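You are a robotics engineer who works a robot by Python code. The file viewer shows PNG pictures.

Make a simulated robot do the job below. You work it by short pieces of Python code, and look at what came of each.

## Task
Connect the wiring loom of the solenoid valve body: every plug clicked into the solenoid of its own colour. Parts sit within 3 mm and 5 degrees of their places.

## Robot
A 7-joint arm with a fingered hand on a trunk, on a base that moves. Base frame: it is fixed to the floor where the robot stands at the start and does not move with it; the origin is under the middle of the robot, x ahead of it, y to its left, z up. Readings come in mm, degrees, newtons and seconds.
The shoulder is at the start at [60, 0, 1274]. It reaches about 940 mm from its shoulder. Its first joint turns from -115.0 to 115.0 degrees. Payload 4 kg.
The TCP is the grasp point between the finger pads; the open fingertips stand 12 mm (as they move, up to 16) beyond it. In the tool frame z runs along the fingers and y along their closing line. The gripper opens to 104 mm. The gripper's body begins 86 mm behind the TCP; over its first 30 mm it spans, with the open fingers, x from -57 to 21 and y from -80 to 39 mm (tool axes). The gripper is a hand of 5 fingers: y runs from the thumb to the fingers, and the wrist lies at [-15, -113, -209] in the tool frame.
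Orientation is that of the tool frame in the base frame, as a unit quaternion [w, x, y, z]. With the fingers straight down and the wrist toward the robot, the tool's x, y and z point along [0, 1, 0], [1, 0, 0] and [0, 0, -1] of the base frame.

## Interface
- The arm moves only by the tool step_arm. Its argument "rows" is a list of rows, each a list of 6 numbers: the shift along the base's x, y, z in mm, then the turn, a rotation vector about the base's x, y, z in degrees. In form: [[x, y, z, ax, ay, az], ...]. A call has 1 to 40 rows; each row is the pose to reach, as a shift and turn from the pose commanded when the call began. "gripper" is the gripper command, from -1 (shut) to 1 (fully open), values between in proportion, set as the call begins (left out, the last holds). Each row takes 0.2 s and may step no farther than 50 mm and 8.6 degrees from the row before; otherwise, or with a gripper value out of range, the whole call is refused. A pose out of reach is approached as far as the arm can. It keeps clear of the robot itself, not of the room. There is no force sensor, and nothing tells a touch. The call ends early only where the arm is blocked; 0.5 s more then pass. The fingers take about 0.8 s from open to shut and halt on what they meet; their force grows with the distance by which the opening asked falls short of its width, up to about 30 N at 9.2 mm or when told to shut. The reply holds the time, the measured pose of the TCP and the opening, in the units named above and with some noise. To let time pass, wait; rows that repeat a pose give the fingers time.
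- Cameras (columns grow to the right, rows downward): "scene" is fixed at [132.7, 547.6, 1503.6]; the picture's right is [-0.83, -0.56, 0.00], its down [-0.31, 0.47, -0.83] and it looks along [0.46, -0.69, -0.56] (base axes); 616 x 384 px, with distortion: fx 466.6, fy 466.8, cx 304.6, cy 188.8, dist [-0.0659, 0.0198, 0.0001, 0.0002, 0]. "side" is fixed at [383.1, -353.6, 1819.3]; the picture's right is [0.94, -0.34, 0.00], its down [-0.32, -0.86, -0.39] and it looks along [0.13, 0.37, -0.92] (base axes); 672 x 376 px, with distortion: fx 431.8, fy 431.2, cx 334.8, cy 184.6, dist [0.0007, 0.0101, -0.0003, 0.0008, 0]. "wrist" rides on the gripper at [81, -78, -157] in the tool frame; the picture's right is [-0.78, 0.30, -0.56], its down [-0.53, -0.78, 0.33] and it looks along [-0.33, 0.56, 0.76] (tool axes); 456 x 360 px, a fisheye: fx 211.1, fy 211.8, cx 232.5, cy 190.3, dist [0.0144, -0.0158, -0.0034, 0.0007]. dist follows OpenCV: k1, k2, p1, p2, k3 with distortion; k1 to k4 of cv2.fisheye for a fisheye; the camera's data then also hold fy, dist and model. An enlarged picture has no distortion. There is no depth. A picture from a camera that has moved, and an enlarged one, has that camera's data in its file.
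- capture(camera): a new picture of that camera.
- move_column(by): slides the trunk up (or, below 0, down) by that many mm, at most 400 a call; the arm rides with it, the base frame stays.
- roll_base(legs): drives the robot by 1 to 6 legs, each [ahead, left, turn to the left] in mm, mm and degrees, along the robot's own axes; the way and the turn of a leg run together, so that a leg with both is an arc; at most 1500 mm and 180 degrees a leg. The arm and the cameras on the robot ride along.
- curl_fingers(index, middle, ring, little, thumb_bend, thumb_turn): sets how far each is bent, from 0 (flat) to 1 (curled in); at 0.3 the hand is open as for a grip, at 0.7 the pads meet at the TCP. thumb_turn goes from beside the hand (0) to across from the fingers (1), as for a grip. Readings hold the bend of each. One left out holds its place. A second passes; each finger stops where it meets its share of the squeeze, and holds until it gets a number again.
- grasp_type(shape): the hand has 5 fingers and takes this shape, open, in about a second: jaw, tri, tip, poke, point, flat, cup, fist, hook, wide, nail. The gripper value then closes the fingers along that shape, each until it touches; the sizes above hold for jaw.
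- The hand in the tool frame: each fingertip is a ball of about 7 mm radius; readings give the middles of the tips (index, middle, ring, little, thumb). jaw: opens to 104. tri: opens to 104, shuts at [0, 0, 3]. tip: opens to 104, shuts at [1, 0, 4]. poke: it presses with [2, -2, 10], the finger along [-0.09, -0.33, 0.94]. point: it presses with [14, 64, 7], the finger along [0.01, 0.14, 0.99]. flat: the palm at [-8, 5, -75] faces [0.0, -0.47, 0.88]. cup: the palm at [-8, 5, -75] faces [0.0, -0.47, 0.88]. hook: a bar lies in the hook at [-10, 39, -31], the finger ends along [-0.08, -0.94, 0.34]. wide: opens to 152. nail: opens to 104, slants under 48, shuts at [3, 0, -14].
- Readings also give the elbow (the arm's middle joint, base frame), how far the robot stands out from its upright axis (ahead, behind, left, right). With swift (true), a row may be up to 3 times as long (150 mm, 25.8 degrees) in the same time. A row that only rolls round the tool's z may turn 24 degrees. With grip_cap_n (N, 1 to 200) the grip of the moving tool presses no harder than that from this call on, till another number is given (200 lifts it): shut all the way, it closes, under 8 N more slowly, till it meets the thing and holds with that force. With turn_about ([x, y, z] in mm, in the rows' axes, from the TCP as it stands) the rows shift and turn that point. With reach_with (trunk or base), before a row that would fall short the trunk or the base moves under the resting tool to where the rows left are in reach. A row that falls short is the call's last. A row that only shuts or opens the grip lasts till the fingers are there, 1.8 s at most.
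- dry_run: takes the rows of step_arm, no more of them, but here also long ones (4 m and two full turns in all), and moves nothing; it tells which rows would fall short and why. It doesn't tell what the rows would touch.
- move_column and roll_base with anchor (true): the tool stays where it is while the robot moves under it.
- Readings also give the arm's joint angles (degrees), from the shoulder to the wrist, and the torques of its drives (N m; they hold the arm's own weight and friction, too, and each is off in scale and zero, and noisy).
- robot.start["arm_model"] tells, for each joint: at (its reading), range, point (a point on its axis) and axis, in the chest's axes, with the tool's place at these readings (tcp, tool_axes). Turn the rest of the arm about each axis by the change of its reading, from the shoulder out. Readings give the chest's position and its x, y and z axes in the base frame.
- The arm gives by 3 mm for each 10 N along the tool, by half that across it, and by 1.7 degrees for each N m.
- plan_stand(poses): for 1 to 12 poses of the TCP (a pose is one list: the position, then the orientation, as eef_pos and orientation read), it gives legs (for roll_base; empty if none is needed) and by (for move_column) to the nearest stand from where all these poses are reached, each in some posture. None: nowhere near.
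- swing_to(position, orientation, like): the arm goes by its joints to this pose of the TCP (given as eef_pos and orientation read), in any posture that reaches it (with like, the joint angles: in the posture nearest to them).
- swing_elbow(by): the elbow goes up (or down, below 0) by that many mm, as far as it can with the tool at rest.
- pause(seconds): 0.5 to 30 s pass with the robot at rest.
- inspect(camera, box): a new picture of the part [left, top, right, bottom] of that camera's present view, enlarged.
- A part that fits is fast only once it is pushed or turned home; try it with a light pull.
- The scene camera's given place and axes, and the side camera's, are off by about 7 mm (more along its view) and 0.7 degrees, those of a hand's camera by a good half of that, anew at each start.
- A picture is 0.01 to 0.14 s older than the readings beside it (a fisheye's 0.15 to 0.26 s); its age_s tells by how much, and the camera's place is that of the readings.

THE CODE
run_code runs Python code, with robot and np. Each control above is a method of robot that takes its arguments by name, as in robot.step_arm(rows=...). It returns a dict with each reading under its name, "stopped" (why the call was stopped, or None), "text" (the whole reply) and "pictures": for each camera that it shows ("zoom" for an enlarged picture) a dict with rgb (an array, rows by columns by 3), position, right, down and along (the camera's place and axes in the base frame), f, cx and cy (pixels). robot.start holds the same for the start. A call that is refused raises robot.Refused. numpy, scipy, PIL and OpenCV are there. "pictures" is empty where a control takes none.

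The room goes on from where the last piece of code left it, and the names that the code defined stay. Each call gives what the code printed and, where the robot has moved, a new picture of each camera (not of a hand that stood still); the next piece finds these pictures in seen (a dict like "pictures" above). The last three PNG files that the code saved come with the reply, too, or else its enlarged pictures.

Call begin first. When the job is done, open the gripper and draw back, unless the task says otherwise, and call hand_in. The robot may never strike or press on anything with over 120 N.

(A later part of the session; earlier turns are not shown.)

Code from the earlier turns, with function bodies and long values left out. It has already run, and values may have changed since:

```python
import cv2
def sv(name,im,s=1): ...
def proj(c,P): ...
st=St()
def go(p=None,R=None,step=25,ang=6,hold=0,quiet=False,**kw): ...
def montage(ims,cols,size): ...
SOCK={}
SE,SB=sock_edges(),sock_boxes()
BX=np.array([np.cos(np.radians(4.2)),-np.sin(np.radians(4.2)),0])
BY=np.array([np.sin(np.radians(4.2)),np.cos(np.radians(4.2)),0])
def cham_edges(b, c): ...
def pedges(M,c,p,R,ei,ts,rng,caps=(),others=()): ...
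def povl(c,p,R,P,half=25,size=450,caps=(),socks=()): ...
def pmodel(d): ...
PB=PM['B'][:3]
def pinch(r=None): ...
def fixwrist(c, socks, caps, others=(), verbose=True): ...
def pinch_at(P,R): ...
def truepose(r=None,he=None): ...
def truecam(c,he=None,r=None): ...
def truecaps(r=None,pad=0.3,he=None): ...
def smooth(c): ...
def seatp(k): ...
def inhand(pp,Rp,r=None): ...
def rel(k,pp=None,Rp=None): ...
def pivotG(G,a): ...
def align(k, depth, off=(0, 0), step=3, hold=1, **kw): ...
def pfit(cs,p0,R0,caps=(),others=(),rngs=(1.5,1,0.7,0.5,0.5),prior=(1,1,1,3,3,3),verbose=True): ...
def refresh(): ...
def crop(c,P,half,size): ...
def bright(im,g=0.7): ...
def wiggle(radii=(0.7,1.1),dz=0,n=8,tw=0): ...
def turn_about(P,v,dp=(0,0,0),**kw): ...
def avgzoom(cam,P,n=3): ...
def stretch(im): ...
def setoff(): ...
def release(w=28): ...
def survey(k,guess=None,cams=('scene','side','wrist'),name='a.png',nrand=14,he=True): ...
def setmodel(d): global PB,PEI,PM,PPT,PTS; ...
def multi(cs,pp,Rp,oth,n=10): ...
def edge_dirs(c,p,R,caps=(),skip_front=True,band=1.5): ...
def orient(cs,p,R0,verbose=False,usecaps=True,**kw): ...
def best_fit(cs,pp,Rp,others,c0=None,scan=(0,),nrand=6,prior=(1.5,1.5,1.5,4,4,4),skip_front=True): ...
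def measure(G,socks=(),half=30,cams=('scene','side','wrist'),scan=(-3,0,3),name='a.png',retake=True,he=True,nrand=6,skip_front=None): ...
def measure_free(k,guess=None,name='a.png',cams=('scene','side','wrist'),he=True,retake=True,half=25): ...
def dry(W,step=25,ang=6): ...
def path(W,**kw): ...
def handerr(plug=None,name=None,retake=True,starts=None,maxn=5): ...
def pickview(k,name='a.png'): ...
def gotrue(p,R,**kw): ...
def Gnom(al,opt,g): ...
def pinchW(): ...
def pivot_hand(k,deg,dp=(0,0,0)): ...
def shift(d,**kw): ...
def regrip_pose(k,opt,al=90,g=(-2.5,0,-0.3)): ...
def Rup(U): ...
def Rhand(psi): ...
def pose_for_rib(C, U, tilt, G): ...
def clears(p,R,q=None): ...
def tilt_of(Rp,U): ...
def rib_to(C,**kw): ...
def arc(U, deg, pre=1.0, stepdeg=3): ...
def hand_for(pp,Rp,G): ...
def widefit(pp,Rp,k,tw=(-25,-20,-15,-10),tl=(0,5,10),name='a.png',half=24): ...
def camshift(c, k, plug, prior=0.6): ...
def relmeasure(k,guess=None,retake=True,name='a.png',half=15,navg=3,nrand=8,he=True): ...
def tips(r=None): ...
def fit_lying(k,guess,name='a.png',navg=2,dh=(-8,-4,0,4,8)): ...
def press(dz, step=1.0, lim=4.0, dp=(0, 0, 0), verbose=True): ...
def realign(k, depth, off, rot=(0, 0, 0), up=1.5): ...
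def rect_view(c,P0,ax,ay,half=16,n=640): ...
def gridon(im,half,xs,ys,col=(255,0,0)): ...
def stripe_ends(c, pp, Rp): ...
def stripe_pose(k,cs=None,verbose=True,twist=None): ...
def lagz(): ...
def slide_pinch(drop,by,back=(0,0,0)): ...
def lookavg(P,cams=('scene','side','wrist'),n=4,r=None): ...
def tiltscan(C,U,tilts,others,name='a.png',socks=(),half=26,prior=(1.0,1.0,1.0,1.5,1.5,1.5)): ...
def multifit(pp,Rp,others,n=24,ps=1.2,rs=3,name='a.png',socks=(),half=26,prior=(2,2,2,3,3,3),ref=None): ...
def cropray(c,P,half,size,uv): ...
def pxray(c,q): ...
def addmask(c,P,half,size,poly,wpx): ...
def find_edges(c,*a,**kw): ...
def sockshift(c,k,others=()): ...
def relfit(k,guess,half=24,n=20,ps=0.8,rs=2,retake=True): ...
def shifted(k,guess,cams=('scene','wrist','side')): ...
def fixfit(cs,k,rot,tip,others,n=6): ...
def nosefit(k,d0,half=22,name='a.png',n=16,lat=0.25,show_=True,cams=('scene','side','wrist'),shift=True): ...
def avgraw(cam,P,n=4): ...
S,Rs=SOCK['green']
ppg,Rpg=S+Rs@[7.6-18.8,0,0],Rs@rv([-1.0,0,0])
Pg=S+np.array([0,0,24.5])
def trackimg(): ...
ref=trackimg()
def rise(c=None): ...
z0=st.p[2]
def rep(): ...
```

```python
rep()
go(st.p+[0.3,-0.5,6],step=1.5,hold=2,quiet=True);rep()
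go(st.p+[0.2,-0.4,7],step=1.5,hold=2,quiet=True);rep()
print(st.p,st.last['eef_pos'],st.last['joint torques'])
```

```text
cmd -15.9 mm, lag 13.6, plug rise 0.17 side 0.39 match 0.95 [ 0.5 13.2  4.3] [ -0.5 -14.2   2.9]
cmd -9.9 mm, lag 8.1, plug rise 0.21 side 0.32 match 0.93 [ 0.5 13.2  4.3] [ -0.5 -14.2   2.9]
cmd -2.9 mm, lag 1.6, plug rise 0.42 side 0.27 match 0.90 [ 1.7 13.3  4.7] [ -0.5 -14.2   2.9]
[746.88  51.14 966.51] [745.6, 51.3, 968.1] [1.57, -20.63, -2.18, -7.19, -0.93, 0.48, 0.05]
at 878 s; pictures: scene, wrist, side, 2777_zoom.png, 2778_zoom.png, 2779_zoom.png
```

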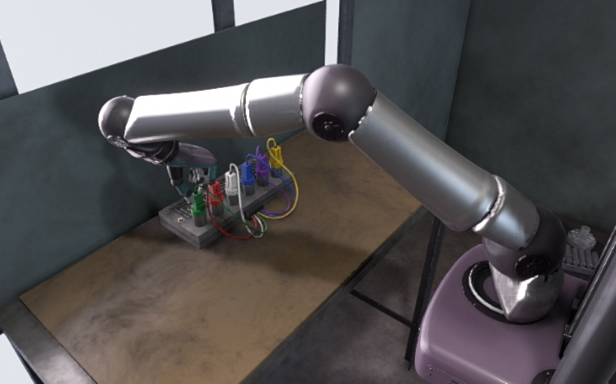

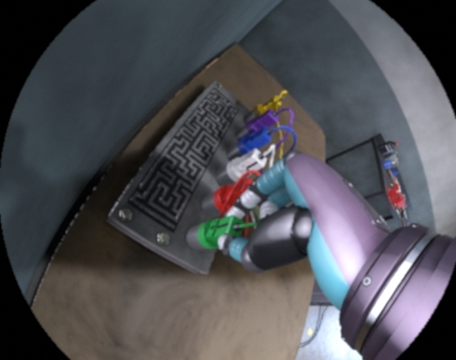

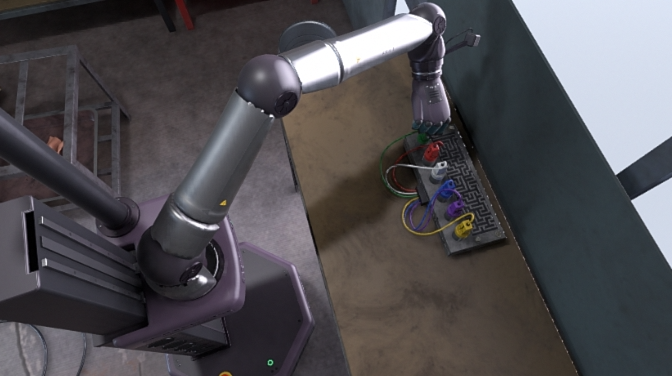

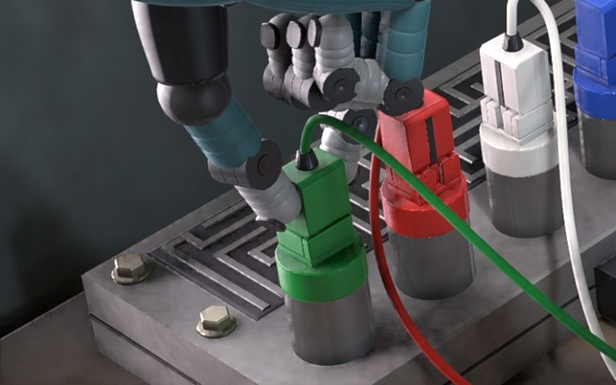

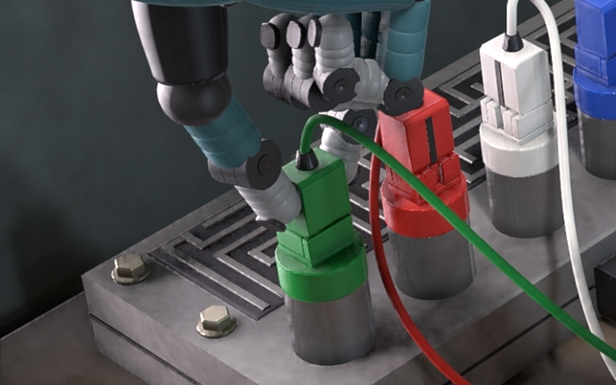

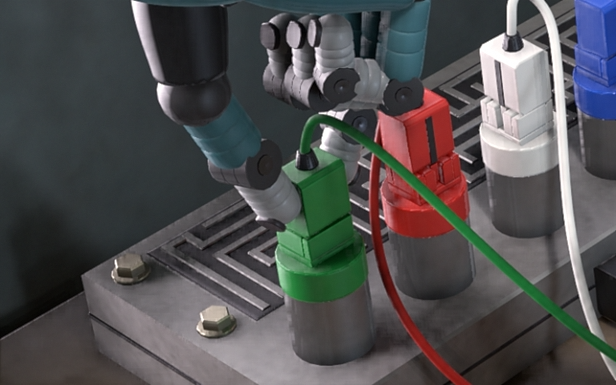

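```python
go(st.p+[0.5,-0.3,-5],step=1.5,hold=1,quiet=True,gripper=-1,grip_cap_n=22)
wiggle((0.7,0.5),dz=-2,tw=0.5);rep()
go(st.p+[0,0,6],step=1.5,hold=2,quiet=True);rep()
print(st.p,st.last['eef_pos'])
```

```text
t 882.8 pos [747.8, 50.8, 965.7] dp [ 0.42 -0.04  6.19] dR [-0.21 -0.59  0.01] w 10.7 q [-28.2, 54.4, -15.0, 50.0, -21.5, 92.6, 112.1] stop None
cmd -9.9 mm, lag 6.2, plug rise 0.35 side 0.33 match 0.93 [ 1.7 13.3  4.7] [ -1.7 -14.7   2.6]
cmd -3.9 mm, lag 1.0, plug rise 0.36 side 0.32 match 0.91 [ 1.7 13.3  4.7] [ -0.8 -14.3   3.4]
[747.38  50.84 965.51] [747.5, 50.8, 966.5]
at 884 s; pictures: scene, wrist, side, 2787_zoom.png, 2788_zoom.png, 2789_zoom.png
```

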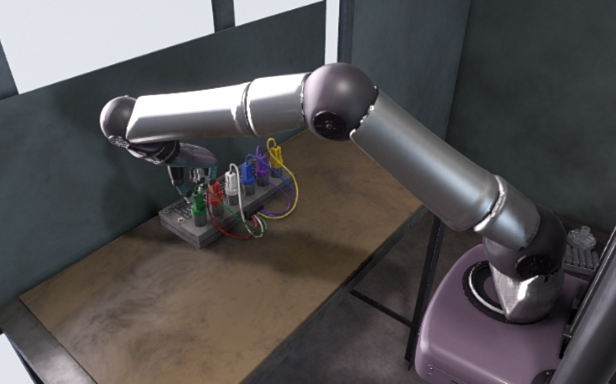

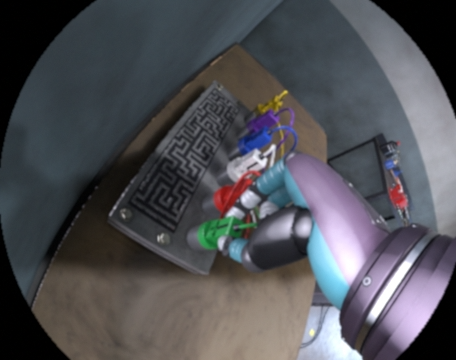

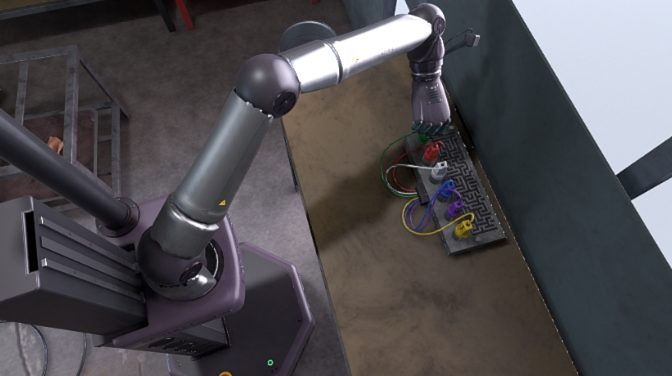

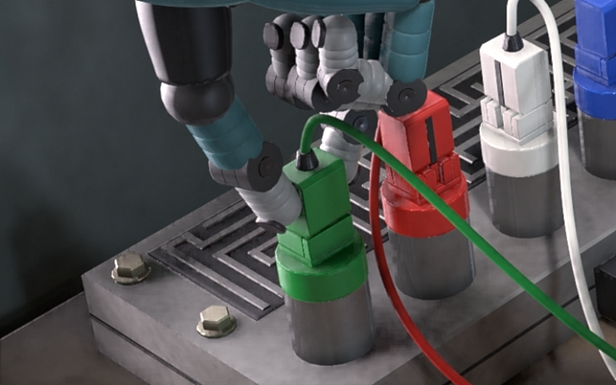

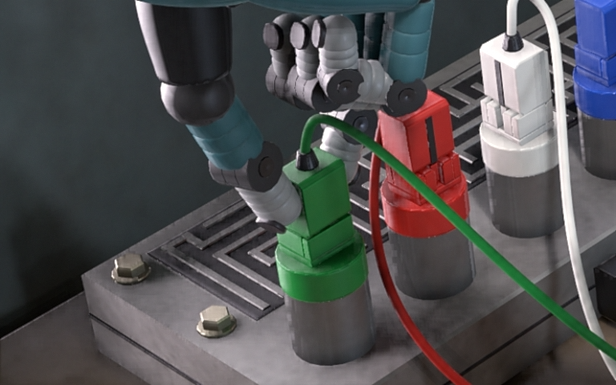

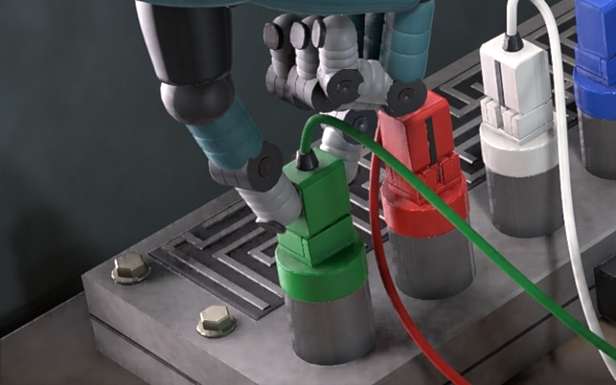

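```python
release(27);rep()
refresh();st.cs=lookavg(S+[0,0,12]);handerr((ppg,Rpg))
_=nosefit('green',7.4)
```

```text
soft [0.0, 13.5, 4.3] [-1.5, -16.4, 3.8] 11.5
open [-0.6, 20.0, 4.1] [0.2, -21.8, 2.8] 29.0
cmd -3.9 mm, lag -1.0, plug rise 0.41 side 0.12 match 0.97 [-0.6 20.   4.1] [  0.2 -21.8   2.8]
settled by [-0.83 -0.2   2.19]
hand err [ 1.33 -0.26 -0.45  0.03 -0.02  0.03] sd [0.51 0.7  0.69] score 176 of [('whiteP', 59), ('blueP', 86), ('purpleP', 72), ('yellowP', 51)] true-cmd [ 1.33 -0.6   0.74]
scene shift [-0.13 -0.02] n 25
side shift [0. 0.] n 2
wrist shift [0.39 0.24] n 42
score 182 depth,w,u [ 7.58 -0.05 -0.02] turn [-1.82  0.47  0.39] pinch [-0.99  0.06  0.9 ]
score 178 depth,w,u [ 7.65  0.   -0.15] turn [-1.32  1.56  1.08] pinch [-1.09  0.26  0.65]
score 162 depth,w,u [ 7.99 -0.13 -0.1 ] turn [-1.64  0.18  0.34] pinch [-1.4   0.13  1.08]
at 891 s; pictures: scene, wrist, side, a.png
```

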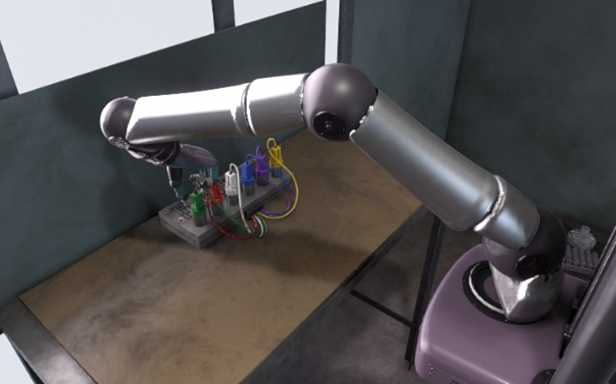

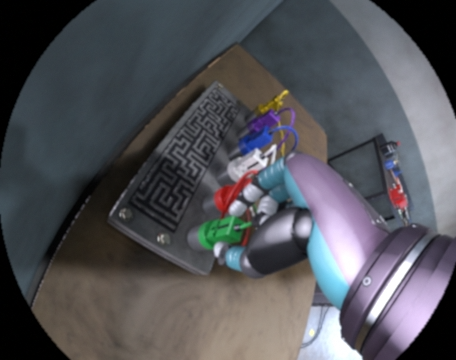

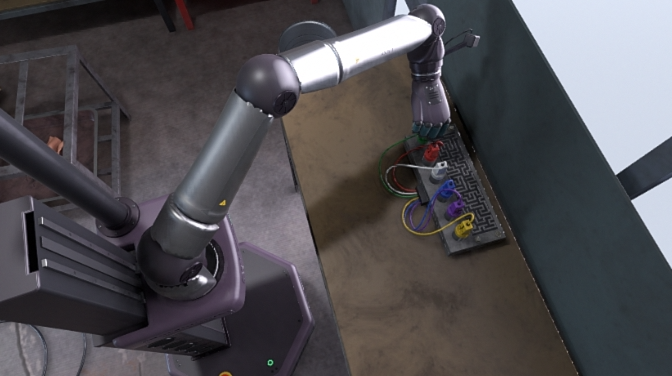

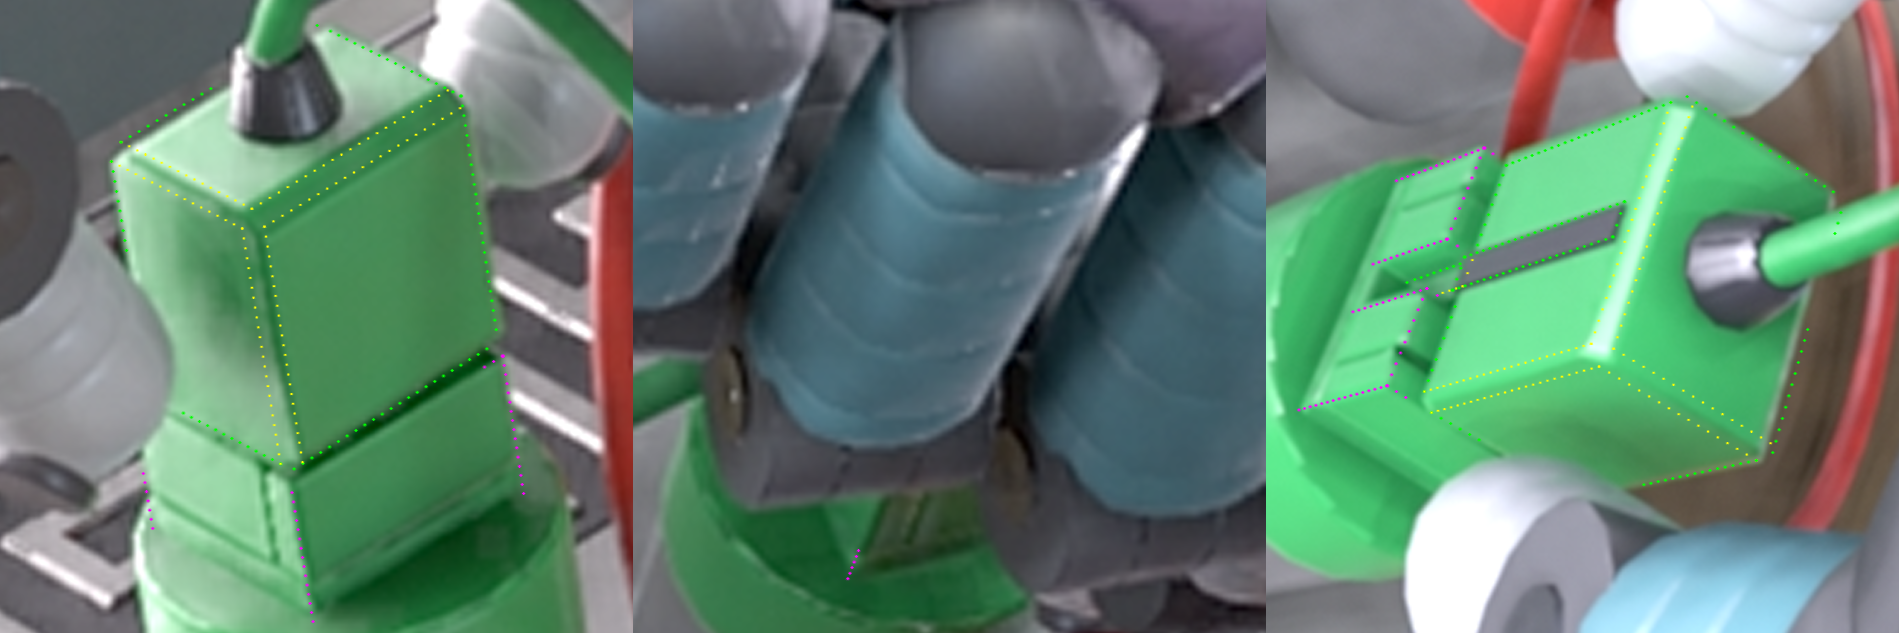

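```python
go(st.p+[0,0,25],step=6)
go(st.p+[-5,0,25],step=8)
```

```text
t 892.2 pos [747.7, 52.1, 989.3] dp [ 0.32  1.26 -1.21] dR [-0.32 -0.47  0.13] w 29.2 q [-27.4, 52.9, -13.1, 47.9, -23.2, 96.0, 111.0] stop None
t 893.4 pos [742.7, 50.6, 1014.9] dp [ 0.32 -0.24 -0.61] dR [-0.32 -0.47  0.13] w 29.2 q [-27.6, 51.0, -13.5, 47.0, -23.4, 98.4, 109.6] stop None
at 893 s; pictures: scene, wrist, side
```

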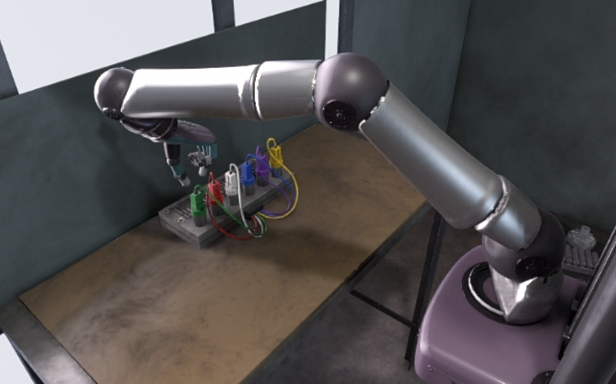

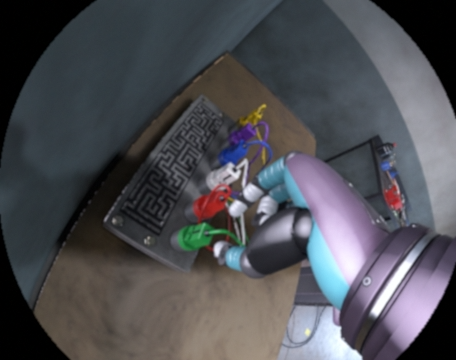

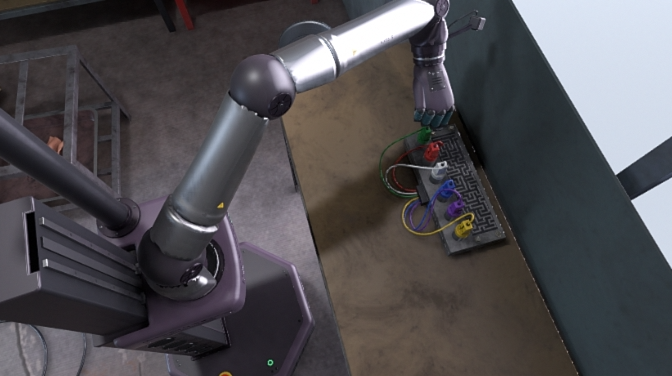

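```python
go(st.p+[-12,0,55],step=12)
go([610,60,1100],step=20)
go(gripper=1,grip_cap_n=200,hold=4)
```

```text
t 895.0 pos [730.3, 51.0, 1068.4] dp [-0.08  0.16 -2.11] dR [-0.21 -0.47  0.12] w 29.2 q [-28.2, 47.5, -14.3, 44.2, -24.0, 103.9, 106.5] stop None
t 896.9 pos [611.3, 60.2, 1099.1] dp [ 1.3  0.2 -0.9] dR [-0.32 -0.47  0.13] w 29.2 q [-38.5, 27.1, -14.7, 72.1, -25.3, 100.8, 115.9] stop None
t 902.8 pos [610.1, 60.1, 1100.1] dp [0.1 0.1 0.1] dR [-0.32 -0.47  0.01] w 98.4 q [-38.5, 27.1, -14.7, 72.2, -25.3, 100.9, 115.9] stop None
at 903 s; pictures: scene, wrist, side
```

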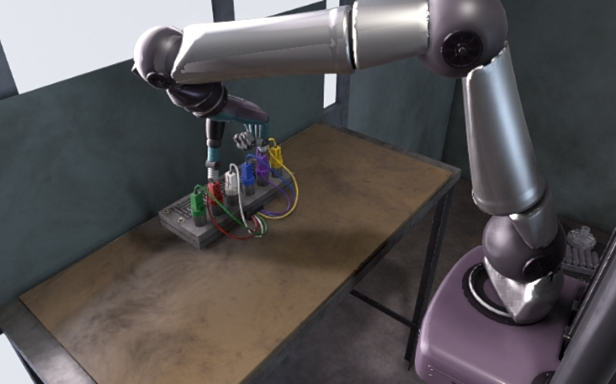

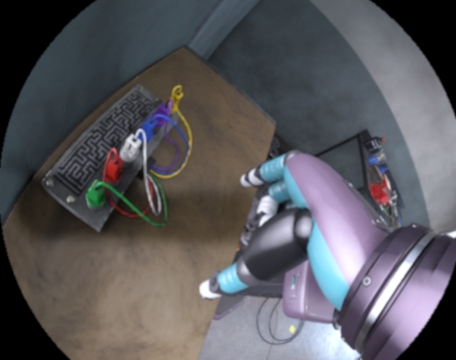

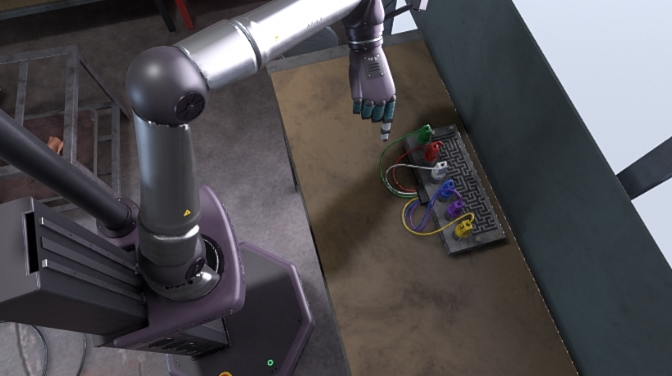

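```python
go([520,60,1120],step=20)
st.last=robot.pause(seconds=5)
ks=['green','red','white','blue','purple','yellow']
tiles=[]
for cam in ('scene','side'):
    for k in ks:
        P=SOCK[k][0]+[0,0,8]
        z=avgzoom(cam,P,3)
        im=crop(z,P,30,316)
        tiles.append(np.clip(255*(im/215.)**0.8,0,255).astype(np.uint8))
sv('final.png',montage(tiles,6,316))
```

```text
t 904.4 pos [518.8, 59.4, 1117.9] dp [-1.2 -0.6 -2.1] dR [-0.21 -0.59  0.01] w 98.4 q [-45.4, 13.6, -13.1, 86.6, -26.1, 103.5, 123.4] stop None
at 909 s; pictures: scene, wrist, side, final.png
```

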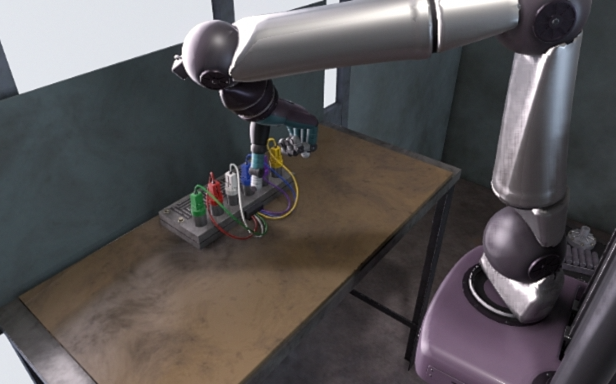

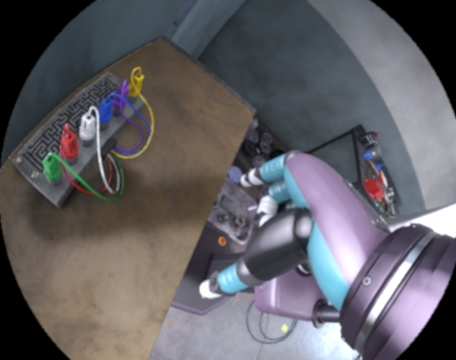

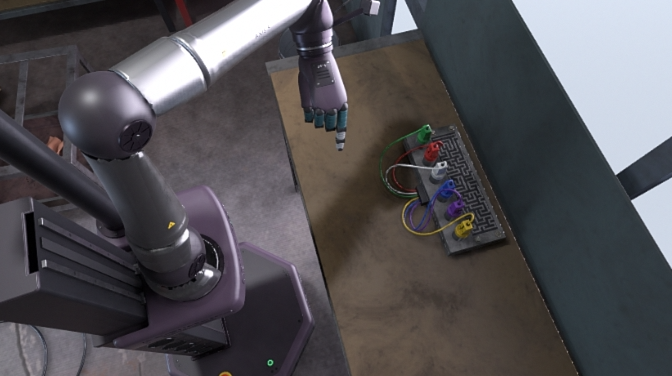

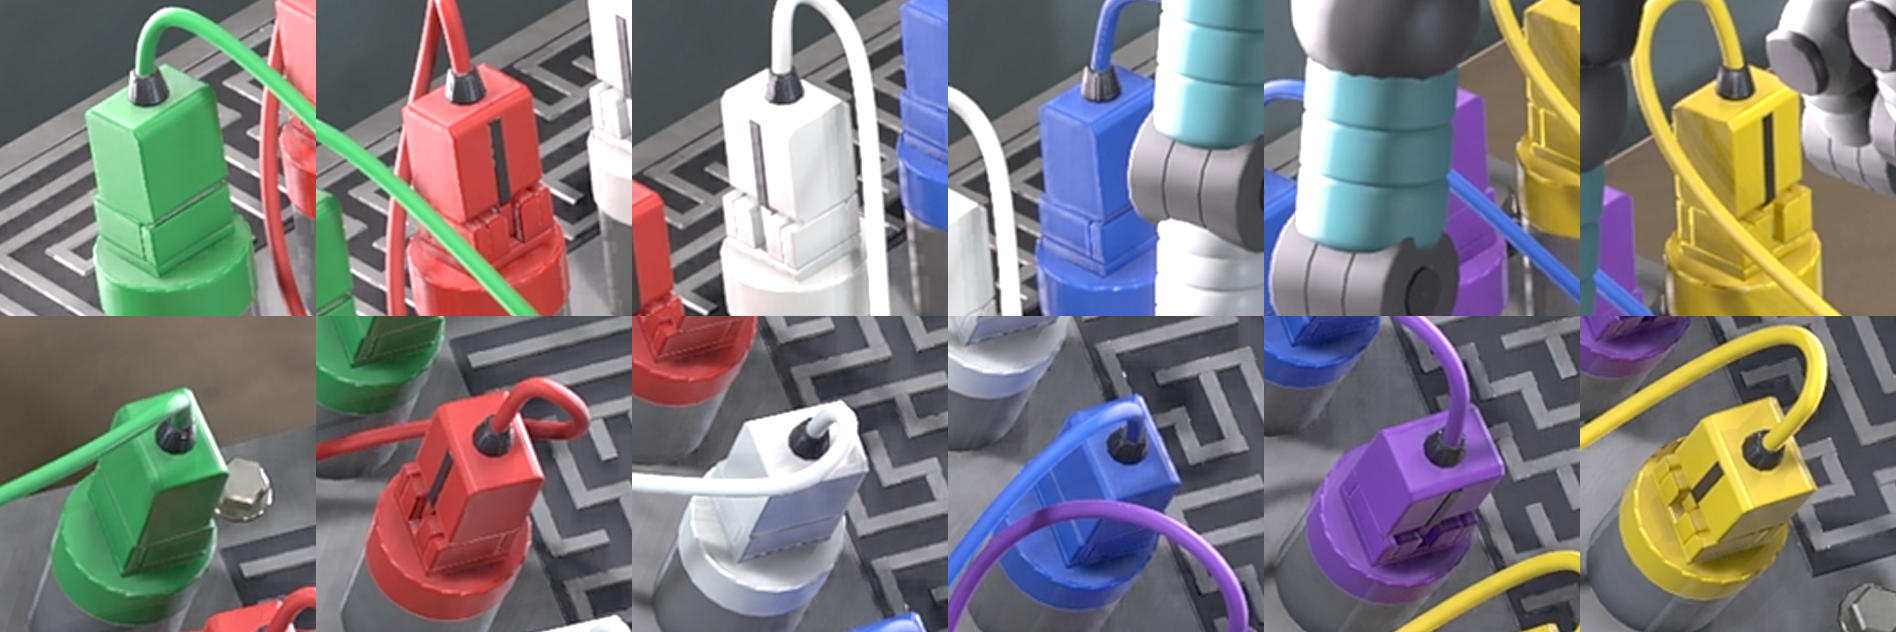

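```python
go([520,20,1190],step=20,hold=3)
print('green vs ref',rise())
tiles=[]
for k in ks:
    P=SOCK[k][0]+[0,0,10]
    st.cs=lookavg(P,cams=('scene','side'),n=4)
    print(k); 
    res=nosefit(k,7.4,cams=('scene','side'),name=None,n=12)
    for c in st.cs:
        if c['cam']=='scene': tiles.append(crop(c,SOCK[k][0]+[0,0,3],17,630))
sv('final.png',montage(tiles,3,630))
```

```text
t 911.0 pos [519.5, 19.7, 1188.9] dp [-0.5 -0.3 -1.1] dR [-0.32 -0.47  0.13] w 98.4 q [-42.6, 9.0, -14.8, 80.6, -30.0, 110.6, 114.0] stop None
green vs ref (np.float64(0.45776981399816485), np.float32(0.18491493), 0.9480727314949036)
green
scene shift [-0.07 -0.17] n 34
side shift [ 0.32 -0.14] n 22
score 157 depth,w,u [ 8.16 -0.07  0.14] turn [-0.31 -0.18  0.36] pinch [-226.25  -44.25 -223.67]
score 155 depth,w,u [ 8.75 -0.01  0.13] turn [0.   0.21 0.34] pinch [-225.32  -45.65 -225.05]
score 152 depth,w,u [ 7.93 -0.04  0.05] turn [0.04 0.33 0.56] pinch [-224.2   -44.81 -225.45]
score 147 depth,w,u [ 8.93 -0.    0.  ] turn [0.54 0.4  0.32] pinch [-224.73  -47.84 -225.31]
red
scene shift [-0.11 -0.14] n 60
side shift [0.25 0.25] n 49
score 248 depth,w,u [7.35 0.03 0.01] turn [ 2.65 -0.47 -0.4 ] pinch [-222.63    8.74  225.75]
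score 247 depth,w,u [7.43 0.06 0.  ] turn [ 1.85 -0.52 -0.34] pinch [-222.54    5.84  226.04]
score 246 depth,w,u [7.44 0.09 0.  ] turn [ 2.49 -0.47 -0.27] pinch [-222.74    8.62  225.74]
score 241 depth,w,u [7.47 0.07 0.01] turn [ 2.62 -0.99 -0.68] pinch [-220.72    7.49  227.94]
score 235 depth,w,u [ 7.6   0.14 -0.02] turn [ 2.11 -0.5   0.  ] pinch [-222.76    8.2   225.93]
score 201 depth,w,u [ 7.62  0.18 -0.09] turn [1.48 0.54 1.77] pinch [-226.64   13.18  221.56]
white
scene shift [-0.15 -0.42] n 52
side shift [0.06 0.26] n 17
score 174 depth,w,u [ 7.4   0.12 -0.02] turn [-1.46 -0.72  0.46] pinch [-222.07  224.39   55.71]
score 170 depth,w,u [ 7.4   0.09 -0.02] turn [-0.96 -0.54 -0.04] pinch [-224.2   222.78   53.  ]
blue
scene shift [-0.07 -0.16] n 35
side shift [-0.53  1.11] n 11
score 148 depth,w,u [6.9  0.03 0.05] turn [-1.2   1.04 -0.03] pinch [-219.96   98.57 -226.2 ]
score 147 depth,w,u [6.38 0.05 0.09] turn [-0.48  0.75  0.28] pinch [-220.08   97.02 -226.22]
score 137 depth,w,u [ 6.93  0.01 -0.02] turn [-0.02  1.03  0.11] pinch [-219.82   94.55 -228.03]
score 129 depth,w,u [ 7.09  0.01 -0.01] turn [ 2.2  -0.02  0.21] pinch [-223.97   86.23 -227.14]
score 121 depth,w,u [ 7.69 -0.04 -0.05] turn [-3.13 -0.44  1.41] pinch [-223.94  112.02 -216.27]
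score 117 depth,w,u [ 8.01 -0.04 -0.05] turn [ 1.18  0.16 -0.4 ] pinch [-225.12   87.7  -226.3 ]
purple
scene shift [-0.28 -0.51] n 23
side shift [0.27 0.41] n 41
score 156 depth,w,u [ 6.7  -0.06 -0.14] turn [-1.31  1.37  0.93] pinch [-223.9  -216.34 -151.72]
score 138 depth,w,u [ 7.97  0.07 -0.19] turn [-1.31  0.66  0.23] pinch [-224.34 -219.46 -148.69]
score 136 depth,w,u [ 7.77  0.02 -0.06] turn [-0.36 -0.82 -0.08] pinch [-226.56 -223.2  -138.88]
score 136 depth,w,u [ 7.92  0.03 -0.19] turn [-0.17  0.4  -0.21] pinch [-223.21 -224.2  -143.23]
score 135 depth,w,u [ 7.8   0.   -0.08] turn [ 0.18 -0.62 -0.37] pinch [-224.96 -225.75 -137.57]
score 135 depth,w,u [ 7.95  0.01 -0.2 ] turn [-0.39  0.45 -0.53] pinch [-221.86 -224.99 -144.27]
score 133 depth,w,u [ 7.77 -0.02 -0.12] turn [ 0.38 -0.16 -0.52] pinch [-223.24 -226.82 -138.7 ]
yellow
scene shift [-0.05 -0.19] n 57
side shift [0.5  0.29] n 37
score 213 depth,w,u [ 8.17  0.01 -0.15] turn [-0.53  0.01  0.25] pinch [-226.11 -189.08  221.99]
score 209 depth,w,u [ 7.09 -0.03 -0.14] turn [ 0.45  0.39 -0.34] pinch [-224.63 -187.71  223.56]
score 175 depth,w,u [ 7.17 -0.13  0.03] turn [-2.6  -1.54  0.68] pinch [-220.6  -195.13  221.39]
at 911 s; pictures: scene, wrist, side, final.png
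```

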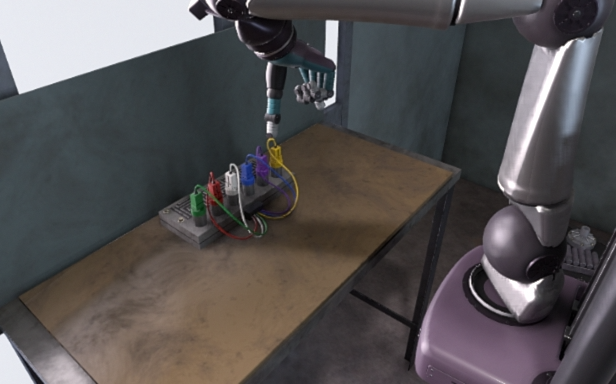

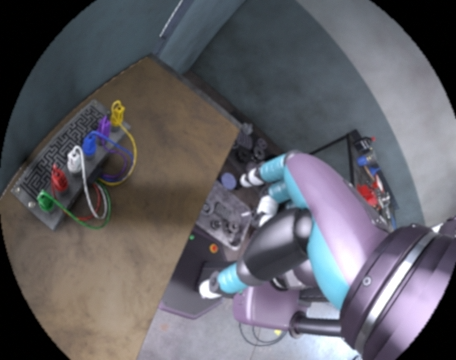

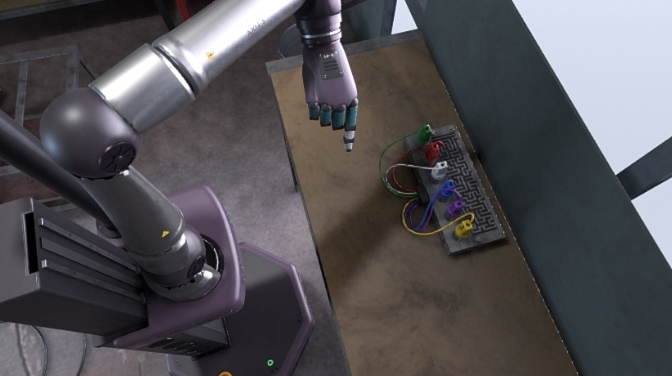

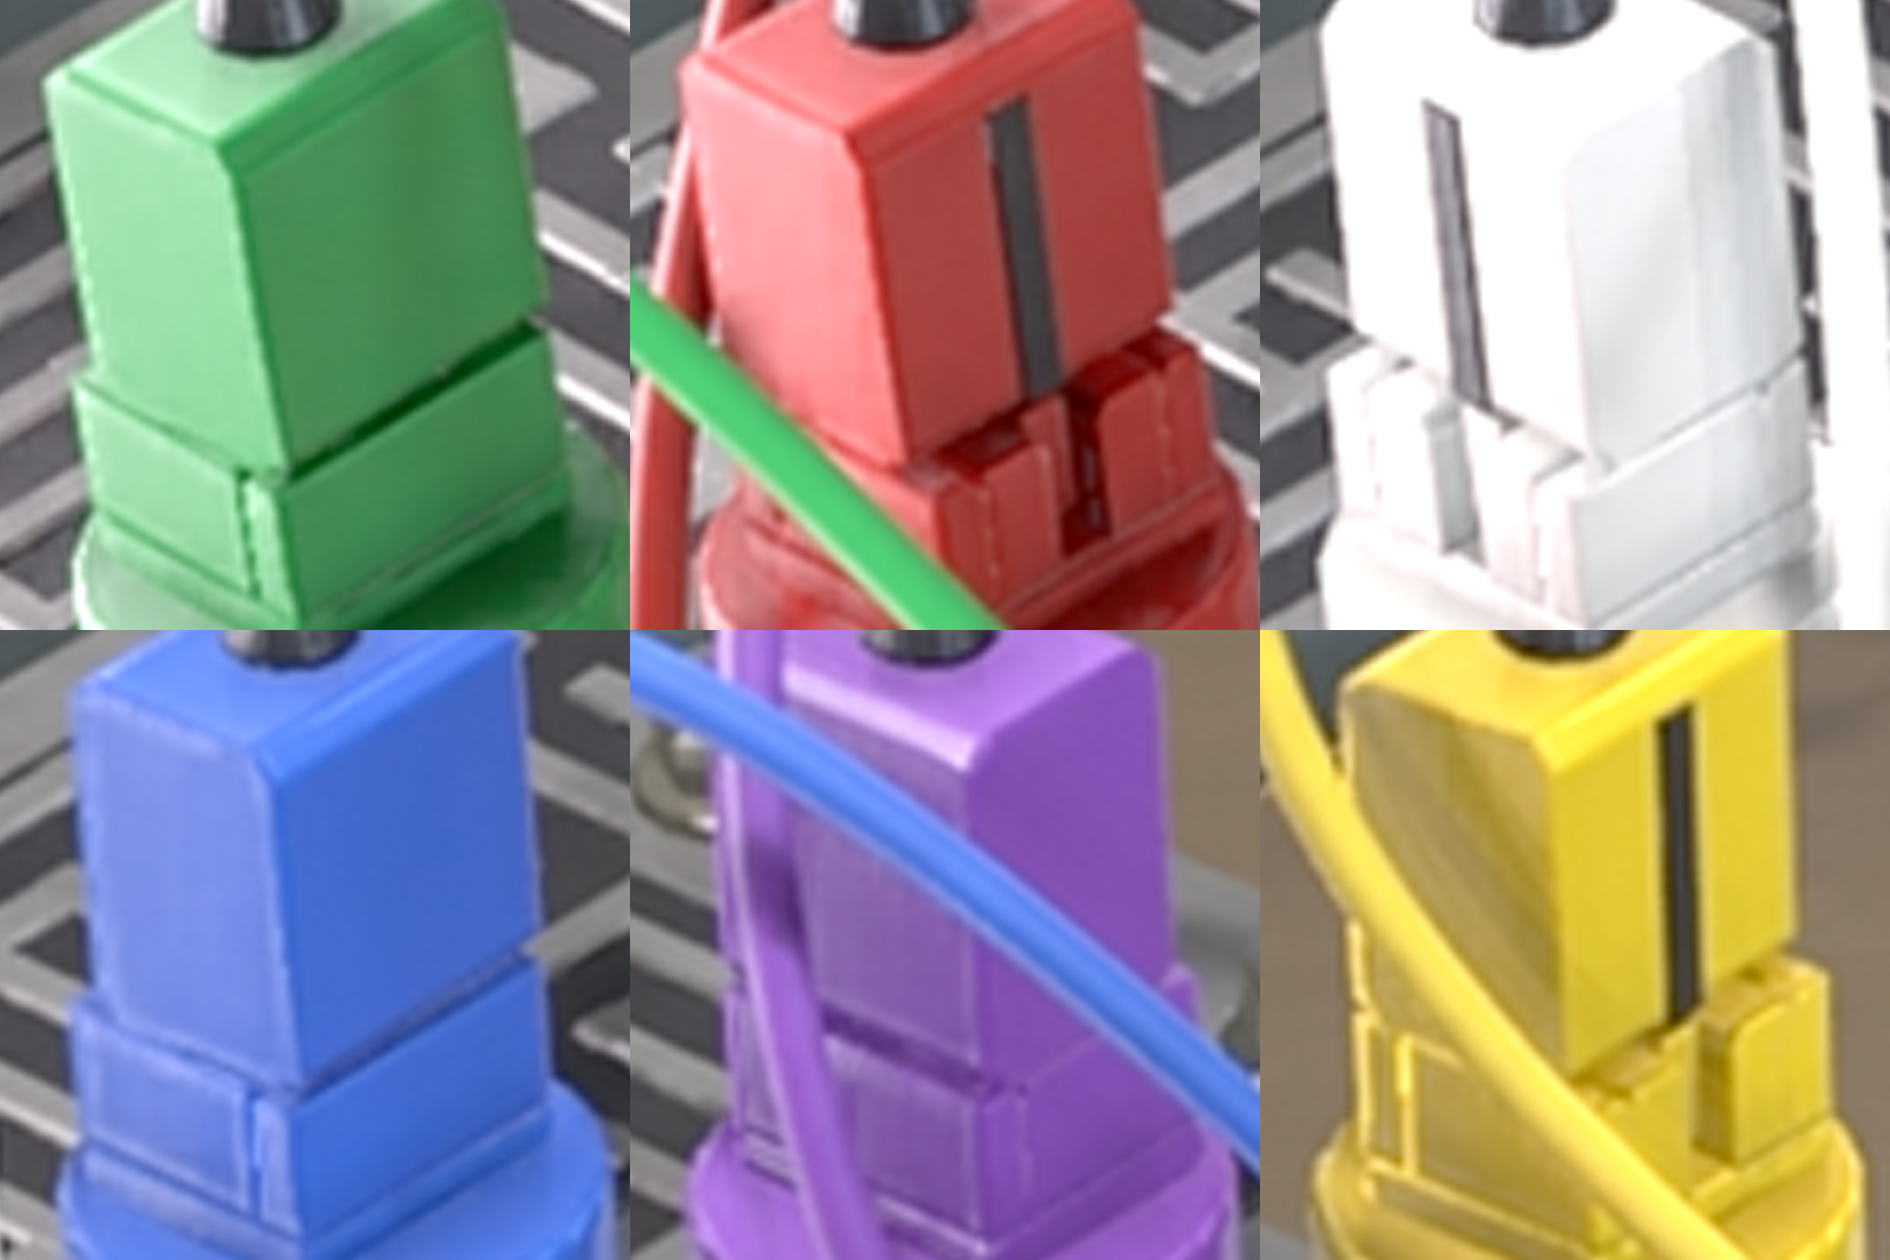

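```python
print(Pg, S)
now=trackimg()
def g(im): return np.clip(255*(im/200.)**0.75,0,255).astype(np.uint8)
a=crop(ref,S+[0,0,8],22,900);b=crop(now,S+[0,0,8],22,900)
sv('cmp.png',montage([g(a),g(b)],2,900))
def trk(P,h):
    a=crop(ref,P,h,120).astype(np.float32);b=crop(now,P,h*2,240).astype(np.float32)
    m=cv2.matchTemplate(b,a,cv2.TM_CCOEFF_NORMED);_,mx,_,(x,y)=cv2.minMaxLoc(m)
    sub=lambda l,c_,r:0.5*(l-r)/(l-2*c_+r)
    try:
        dx=x+sub(m[y,x-1],m[y,x],m[y,x+1])-60;dy=y+sub(m[y-1,x],m[y,x],m[y+1,x])-60
    except: return None
    return round(-dy*2*h/120,2),round(dx*2*h/120,2),round(mx,2)
print('gland',trk(Pg,5.5))
print('socket foot',trk(S+[-6,8,-9],5))
print('white gland',trk(SOCK['white'][0]+(Pg-S),5.5))
print('red gland',trk(SOCK['red'][0]+(Pg-S),5.5))
```

```text
[747.34  50.8  975.1 ] [747.34  50.8  950.6 ]
gland (np.float32(0.38), np.float32(0.19), 0.95)
socket foot (np.float32(0.47), np.float32(0.0), 0.96)
white gland (np.float32(0.19), np.float32(-0.02), 0.98)
red gland (np.float32(-0.85), np.float32(-4.7), 0.38)
at 911 s; pictures: cmp.png
```

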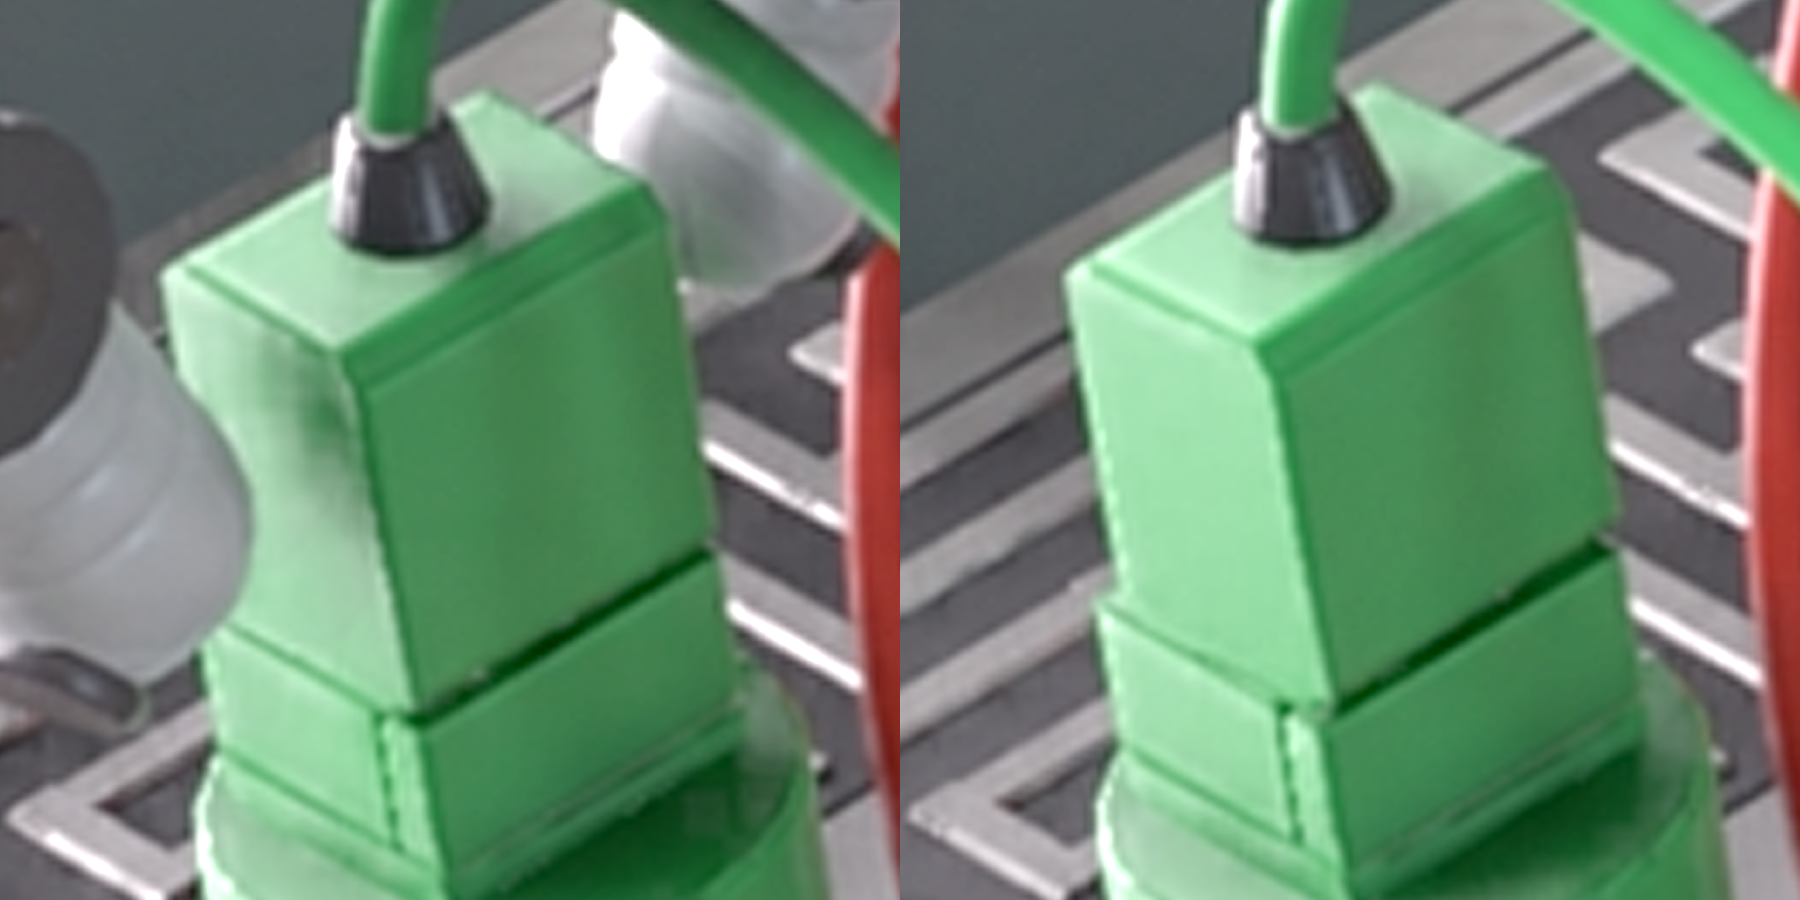

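```python
print(PB, SB)
for k in ks: print(k,SOCK[k][0],np.degrees(np.arctan2(SOCK[k][1][1,2],SOCK[k][1][0,2])),np.degrees(np.arctan2(SOCK[k][1][1,1],SOCK[k][1][0,1])))
camoff=st.R@np.array([81,-78,-157.]);print(camoff)
tgt=np.array([SOCK['green'][0][0]-camoff[0],SOCK['green'][0][1]-camoff[1]-10,1040]);print(tgt)
go([600,tgt[1],1100],step=25);go(tgt,step=15,hold=3)
refresh()
top={}
def topview(k,n=4):
    P=SOCK[k][0]+[0,0,18]
    return lookavg(P,cams=('wrist',),n=n)[0]
def rect(c,k,z,half=20,N=900):
    S_=SOCK[k][0];u=(np.arange(N)+0.5)/N*2*half-half
    A,B=np.meshgrid(u,u);P=S_+[0,0,z]-A.reshape(-1,1)*BY-B.reshape(-1,1)*BX
    uv=proj(c,P).astype(np.float32).reshape(N,N,2)
    return cv2.remap(c['rgb'],uv[...,0],uv[...,1],cv2.INTER_CUBIC)
for k in ('green','red'): top[k]=topview(k)
sv('top.png',montage([rect(top[k],k,20) for k in ('green','red')],2,900))
```

```text
[array([[-10.97,  -9.95,  -7.65],
       [ 10.97,   9.95,   7.65]]), array([[ 8.97, -6.16, -4.54],
       [18.83,  6.16,  4.54]]), array([[ 8.97, -1.53,  0.  ],
       [18.68,  1.53,  7.85]])] [array([[ 0.  , -9.54, -7.52],
       [12.  ,  9.54, -4.82]]), array([[ 0.  , -9.54, -4.82],
       [12.  , -6.84,  9.55]]), array([[ 0.  ,  6.84, -4.82],
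       [12.  ,  9.54,  9.55]]), array([[ 0.  , -6.84,  4.82],
       [10.  , -1.98,  9.55]]), array([[ 0.  ,  1.98,  4.82],
       [10.  ,  6.84,  9.55]]), array([[10.  , -6.84, -4.82],
       [12.  ,  6.84,  9.55]])]
green [747.34  50.8  950.6 ] -4.1 85.9
red [743.9   3.9 950.6] 175.9 -94.10000000000001
white [740.46 -43.   950.6 ] 85.90000000000002 175.90000000000003
blue [737.01 -89.91 950.6 ] -4.1 85.9
purple [ 733.57 -136.81  950.6 ] -94.1 -4.099999999999995
yellow [ 730.12 -183.71  950.6 ] 175.9 -94.10000000000001
[ 93.19  73.07 152.55]
[ 654.15  -32.26 1040.  ]
t 912.8 pos [598.7, -32.2, 1098.7] dp [-1.3   0.06 -1.3 ] dR [-0.31 -0.24  0.13] w 98.4 q [-33.3, 19.5, -18.6, 83.0, -28.2, 93.2, 109.2] stop None
t 914.6 pos [653.2, -33.0, 1039.1] dp [-0.95 -0.74 -0.9 ] dR [-0.31 -0.24  0.13] w 98.4 q [-29.5, 30.6, -18.6, 77.6, -25.7, 86.8, 109.1] stop None
settled by [ 1.85 -1.54  0.35]
at 915 s; pictures: scene, wrist, side, top.png
```

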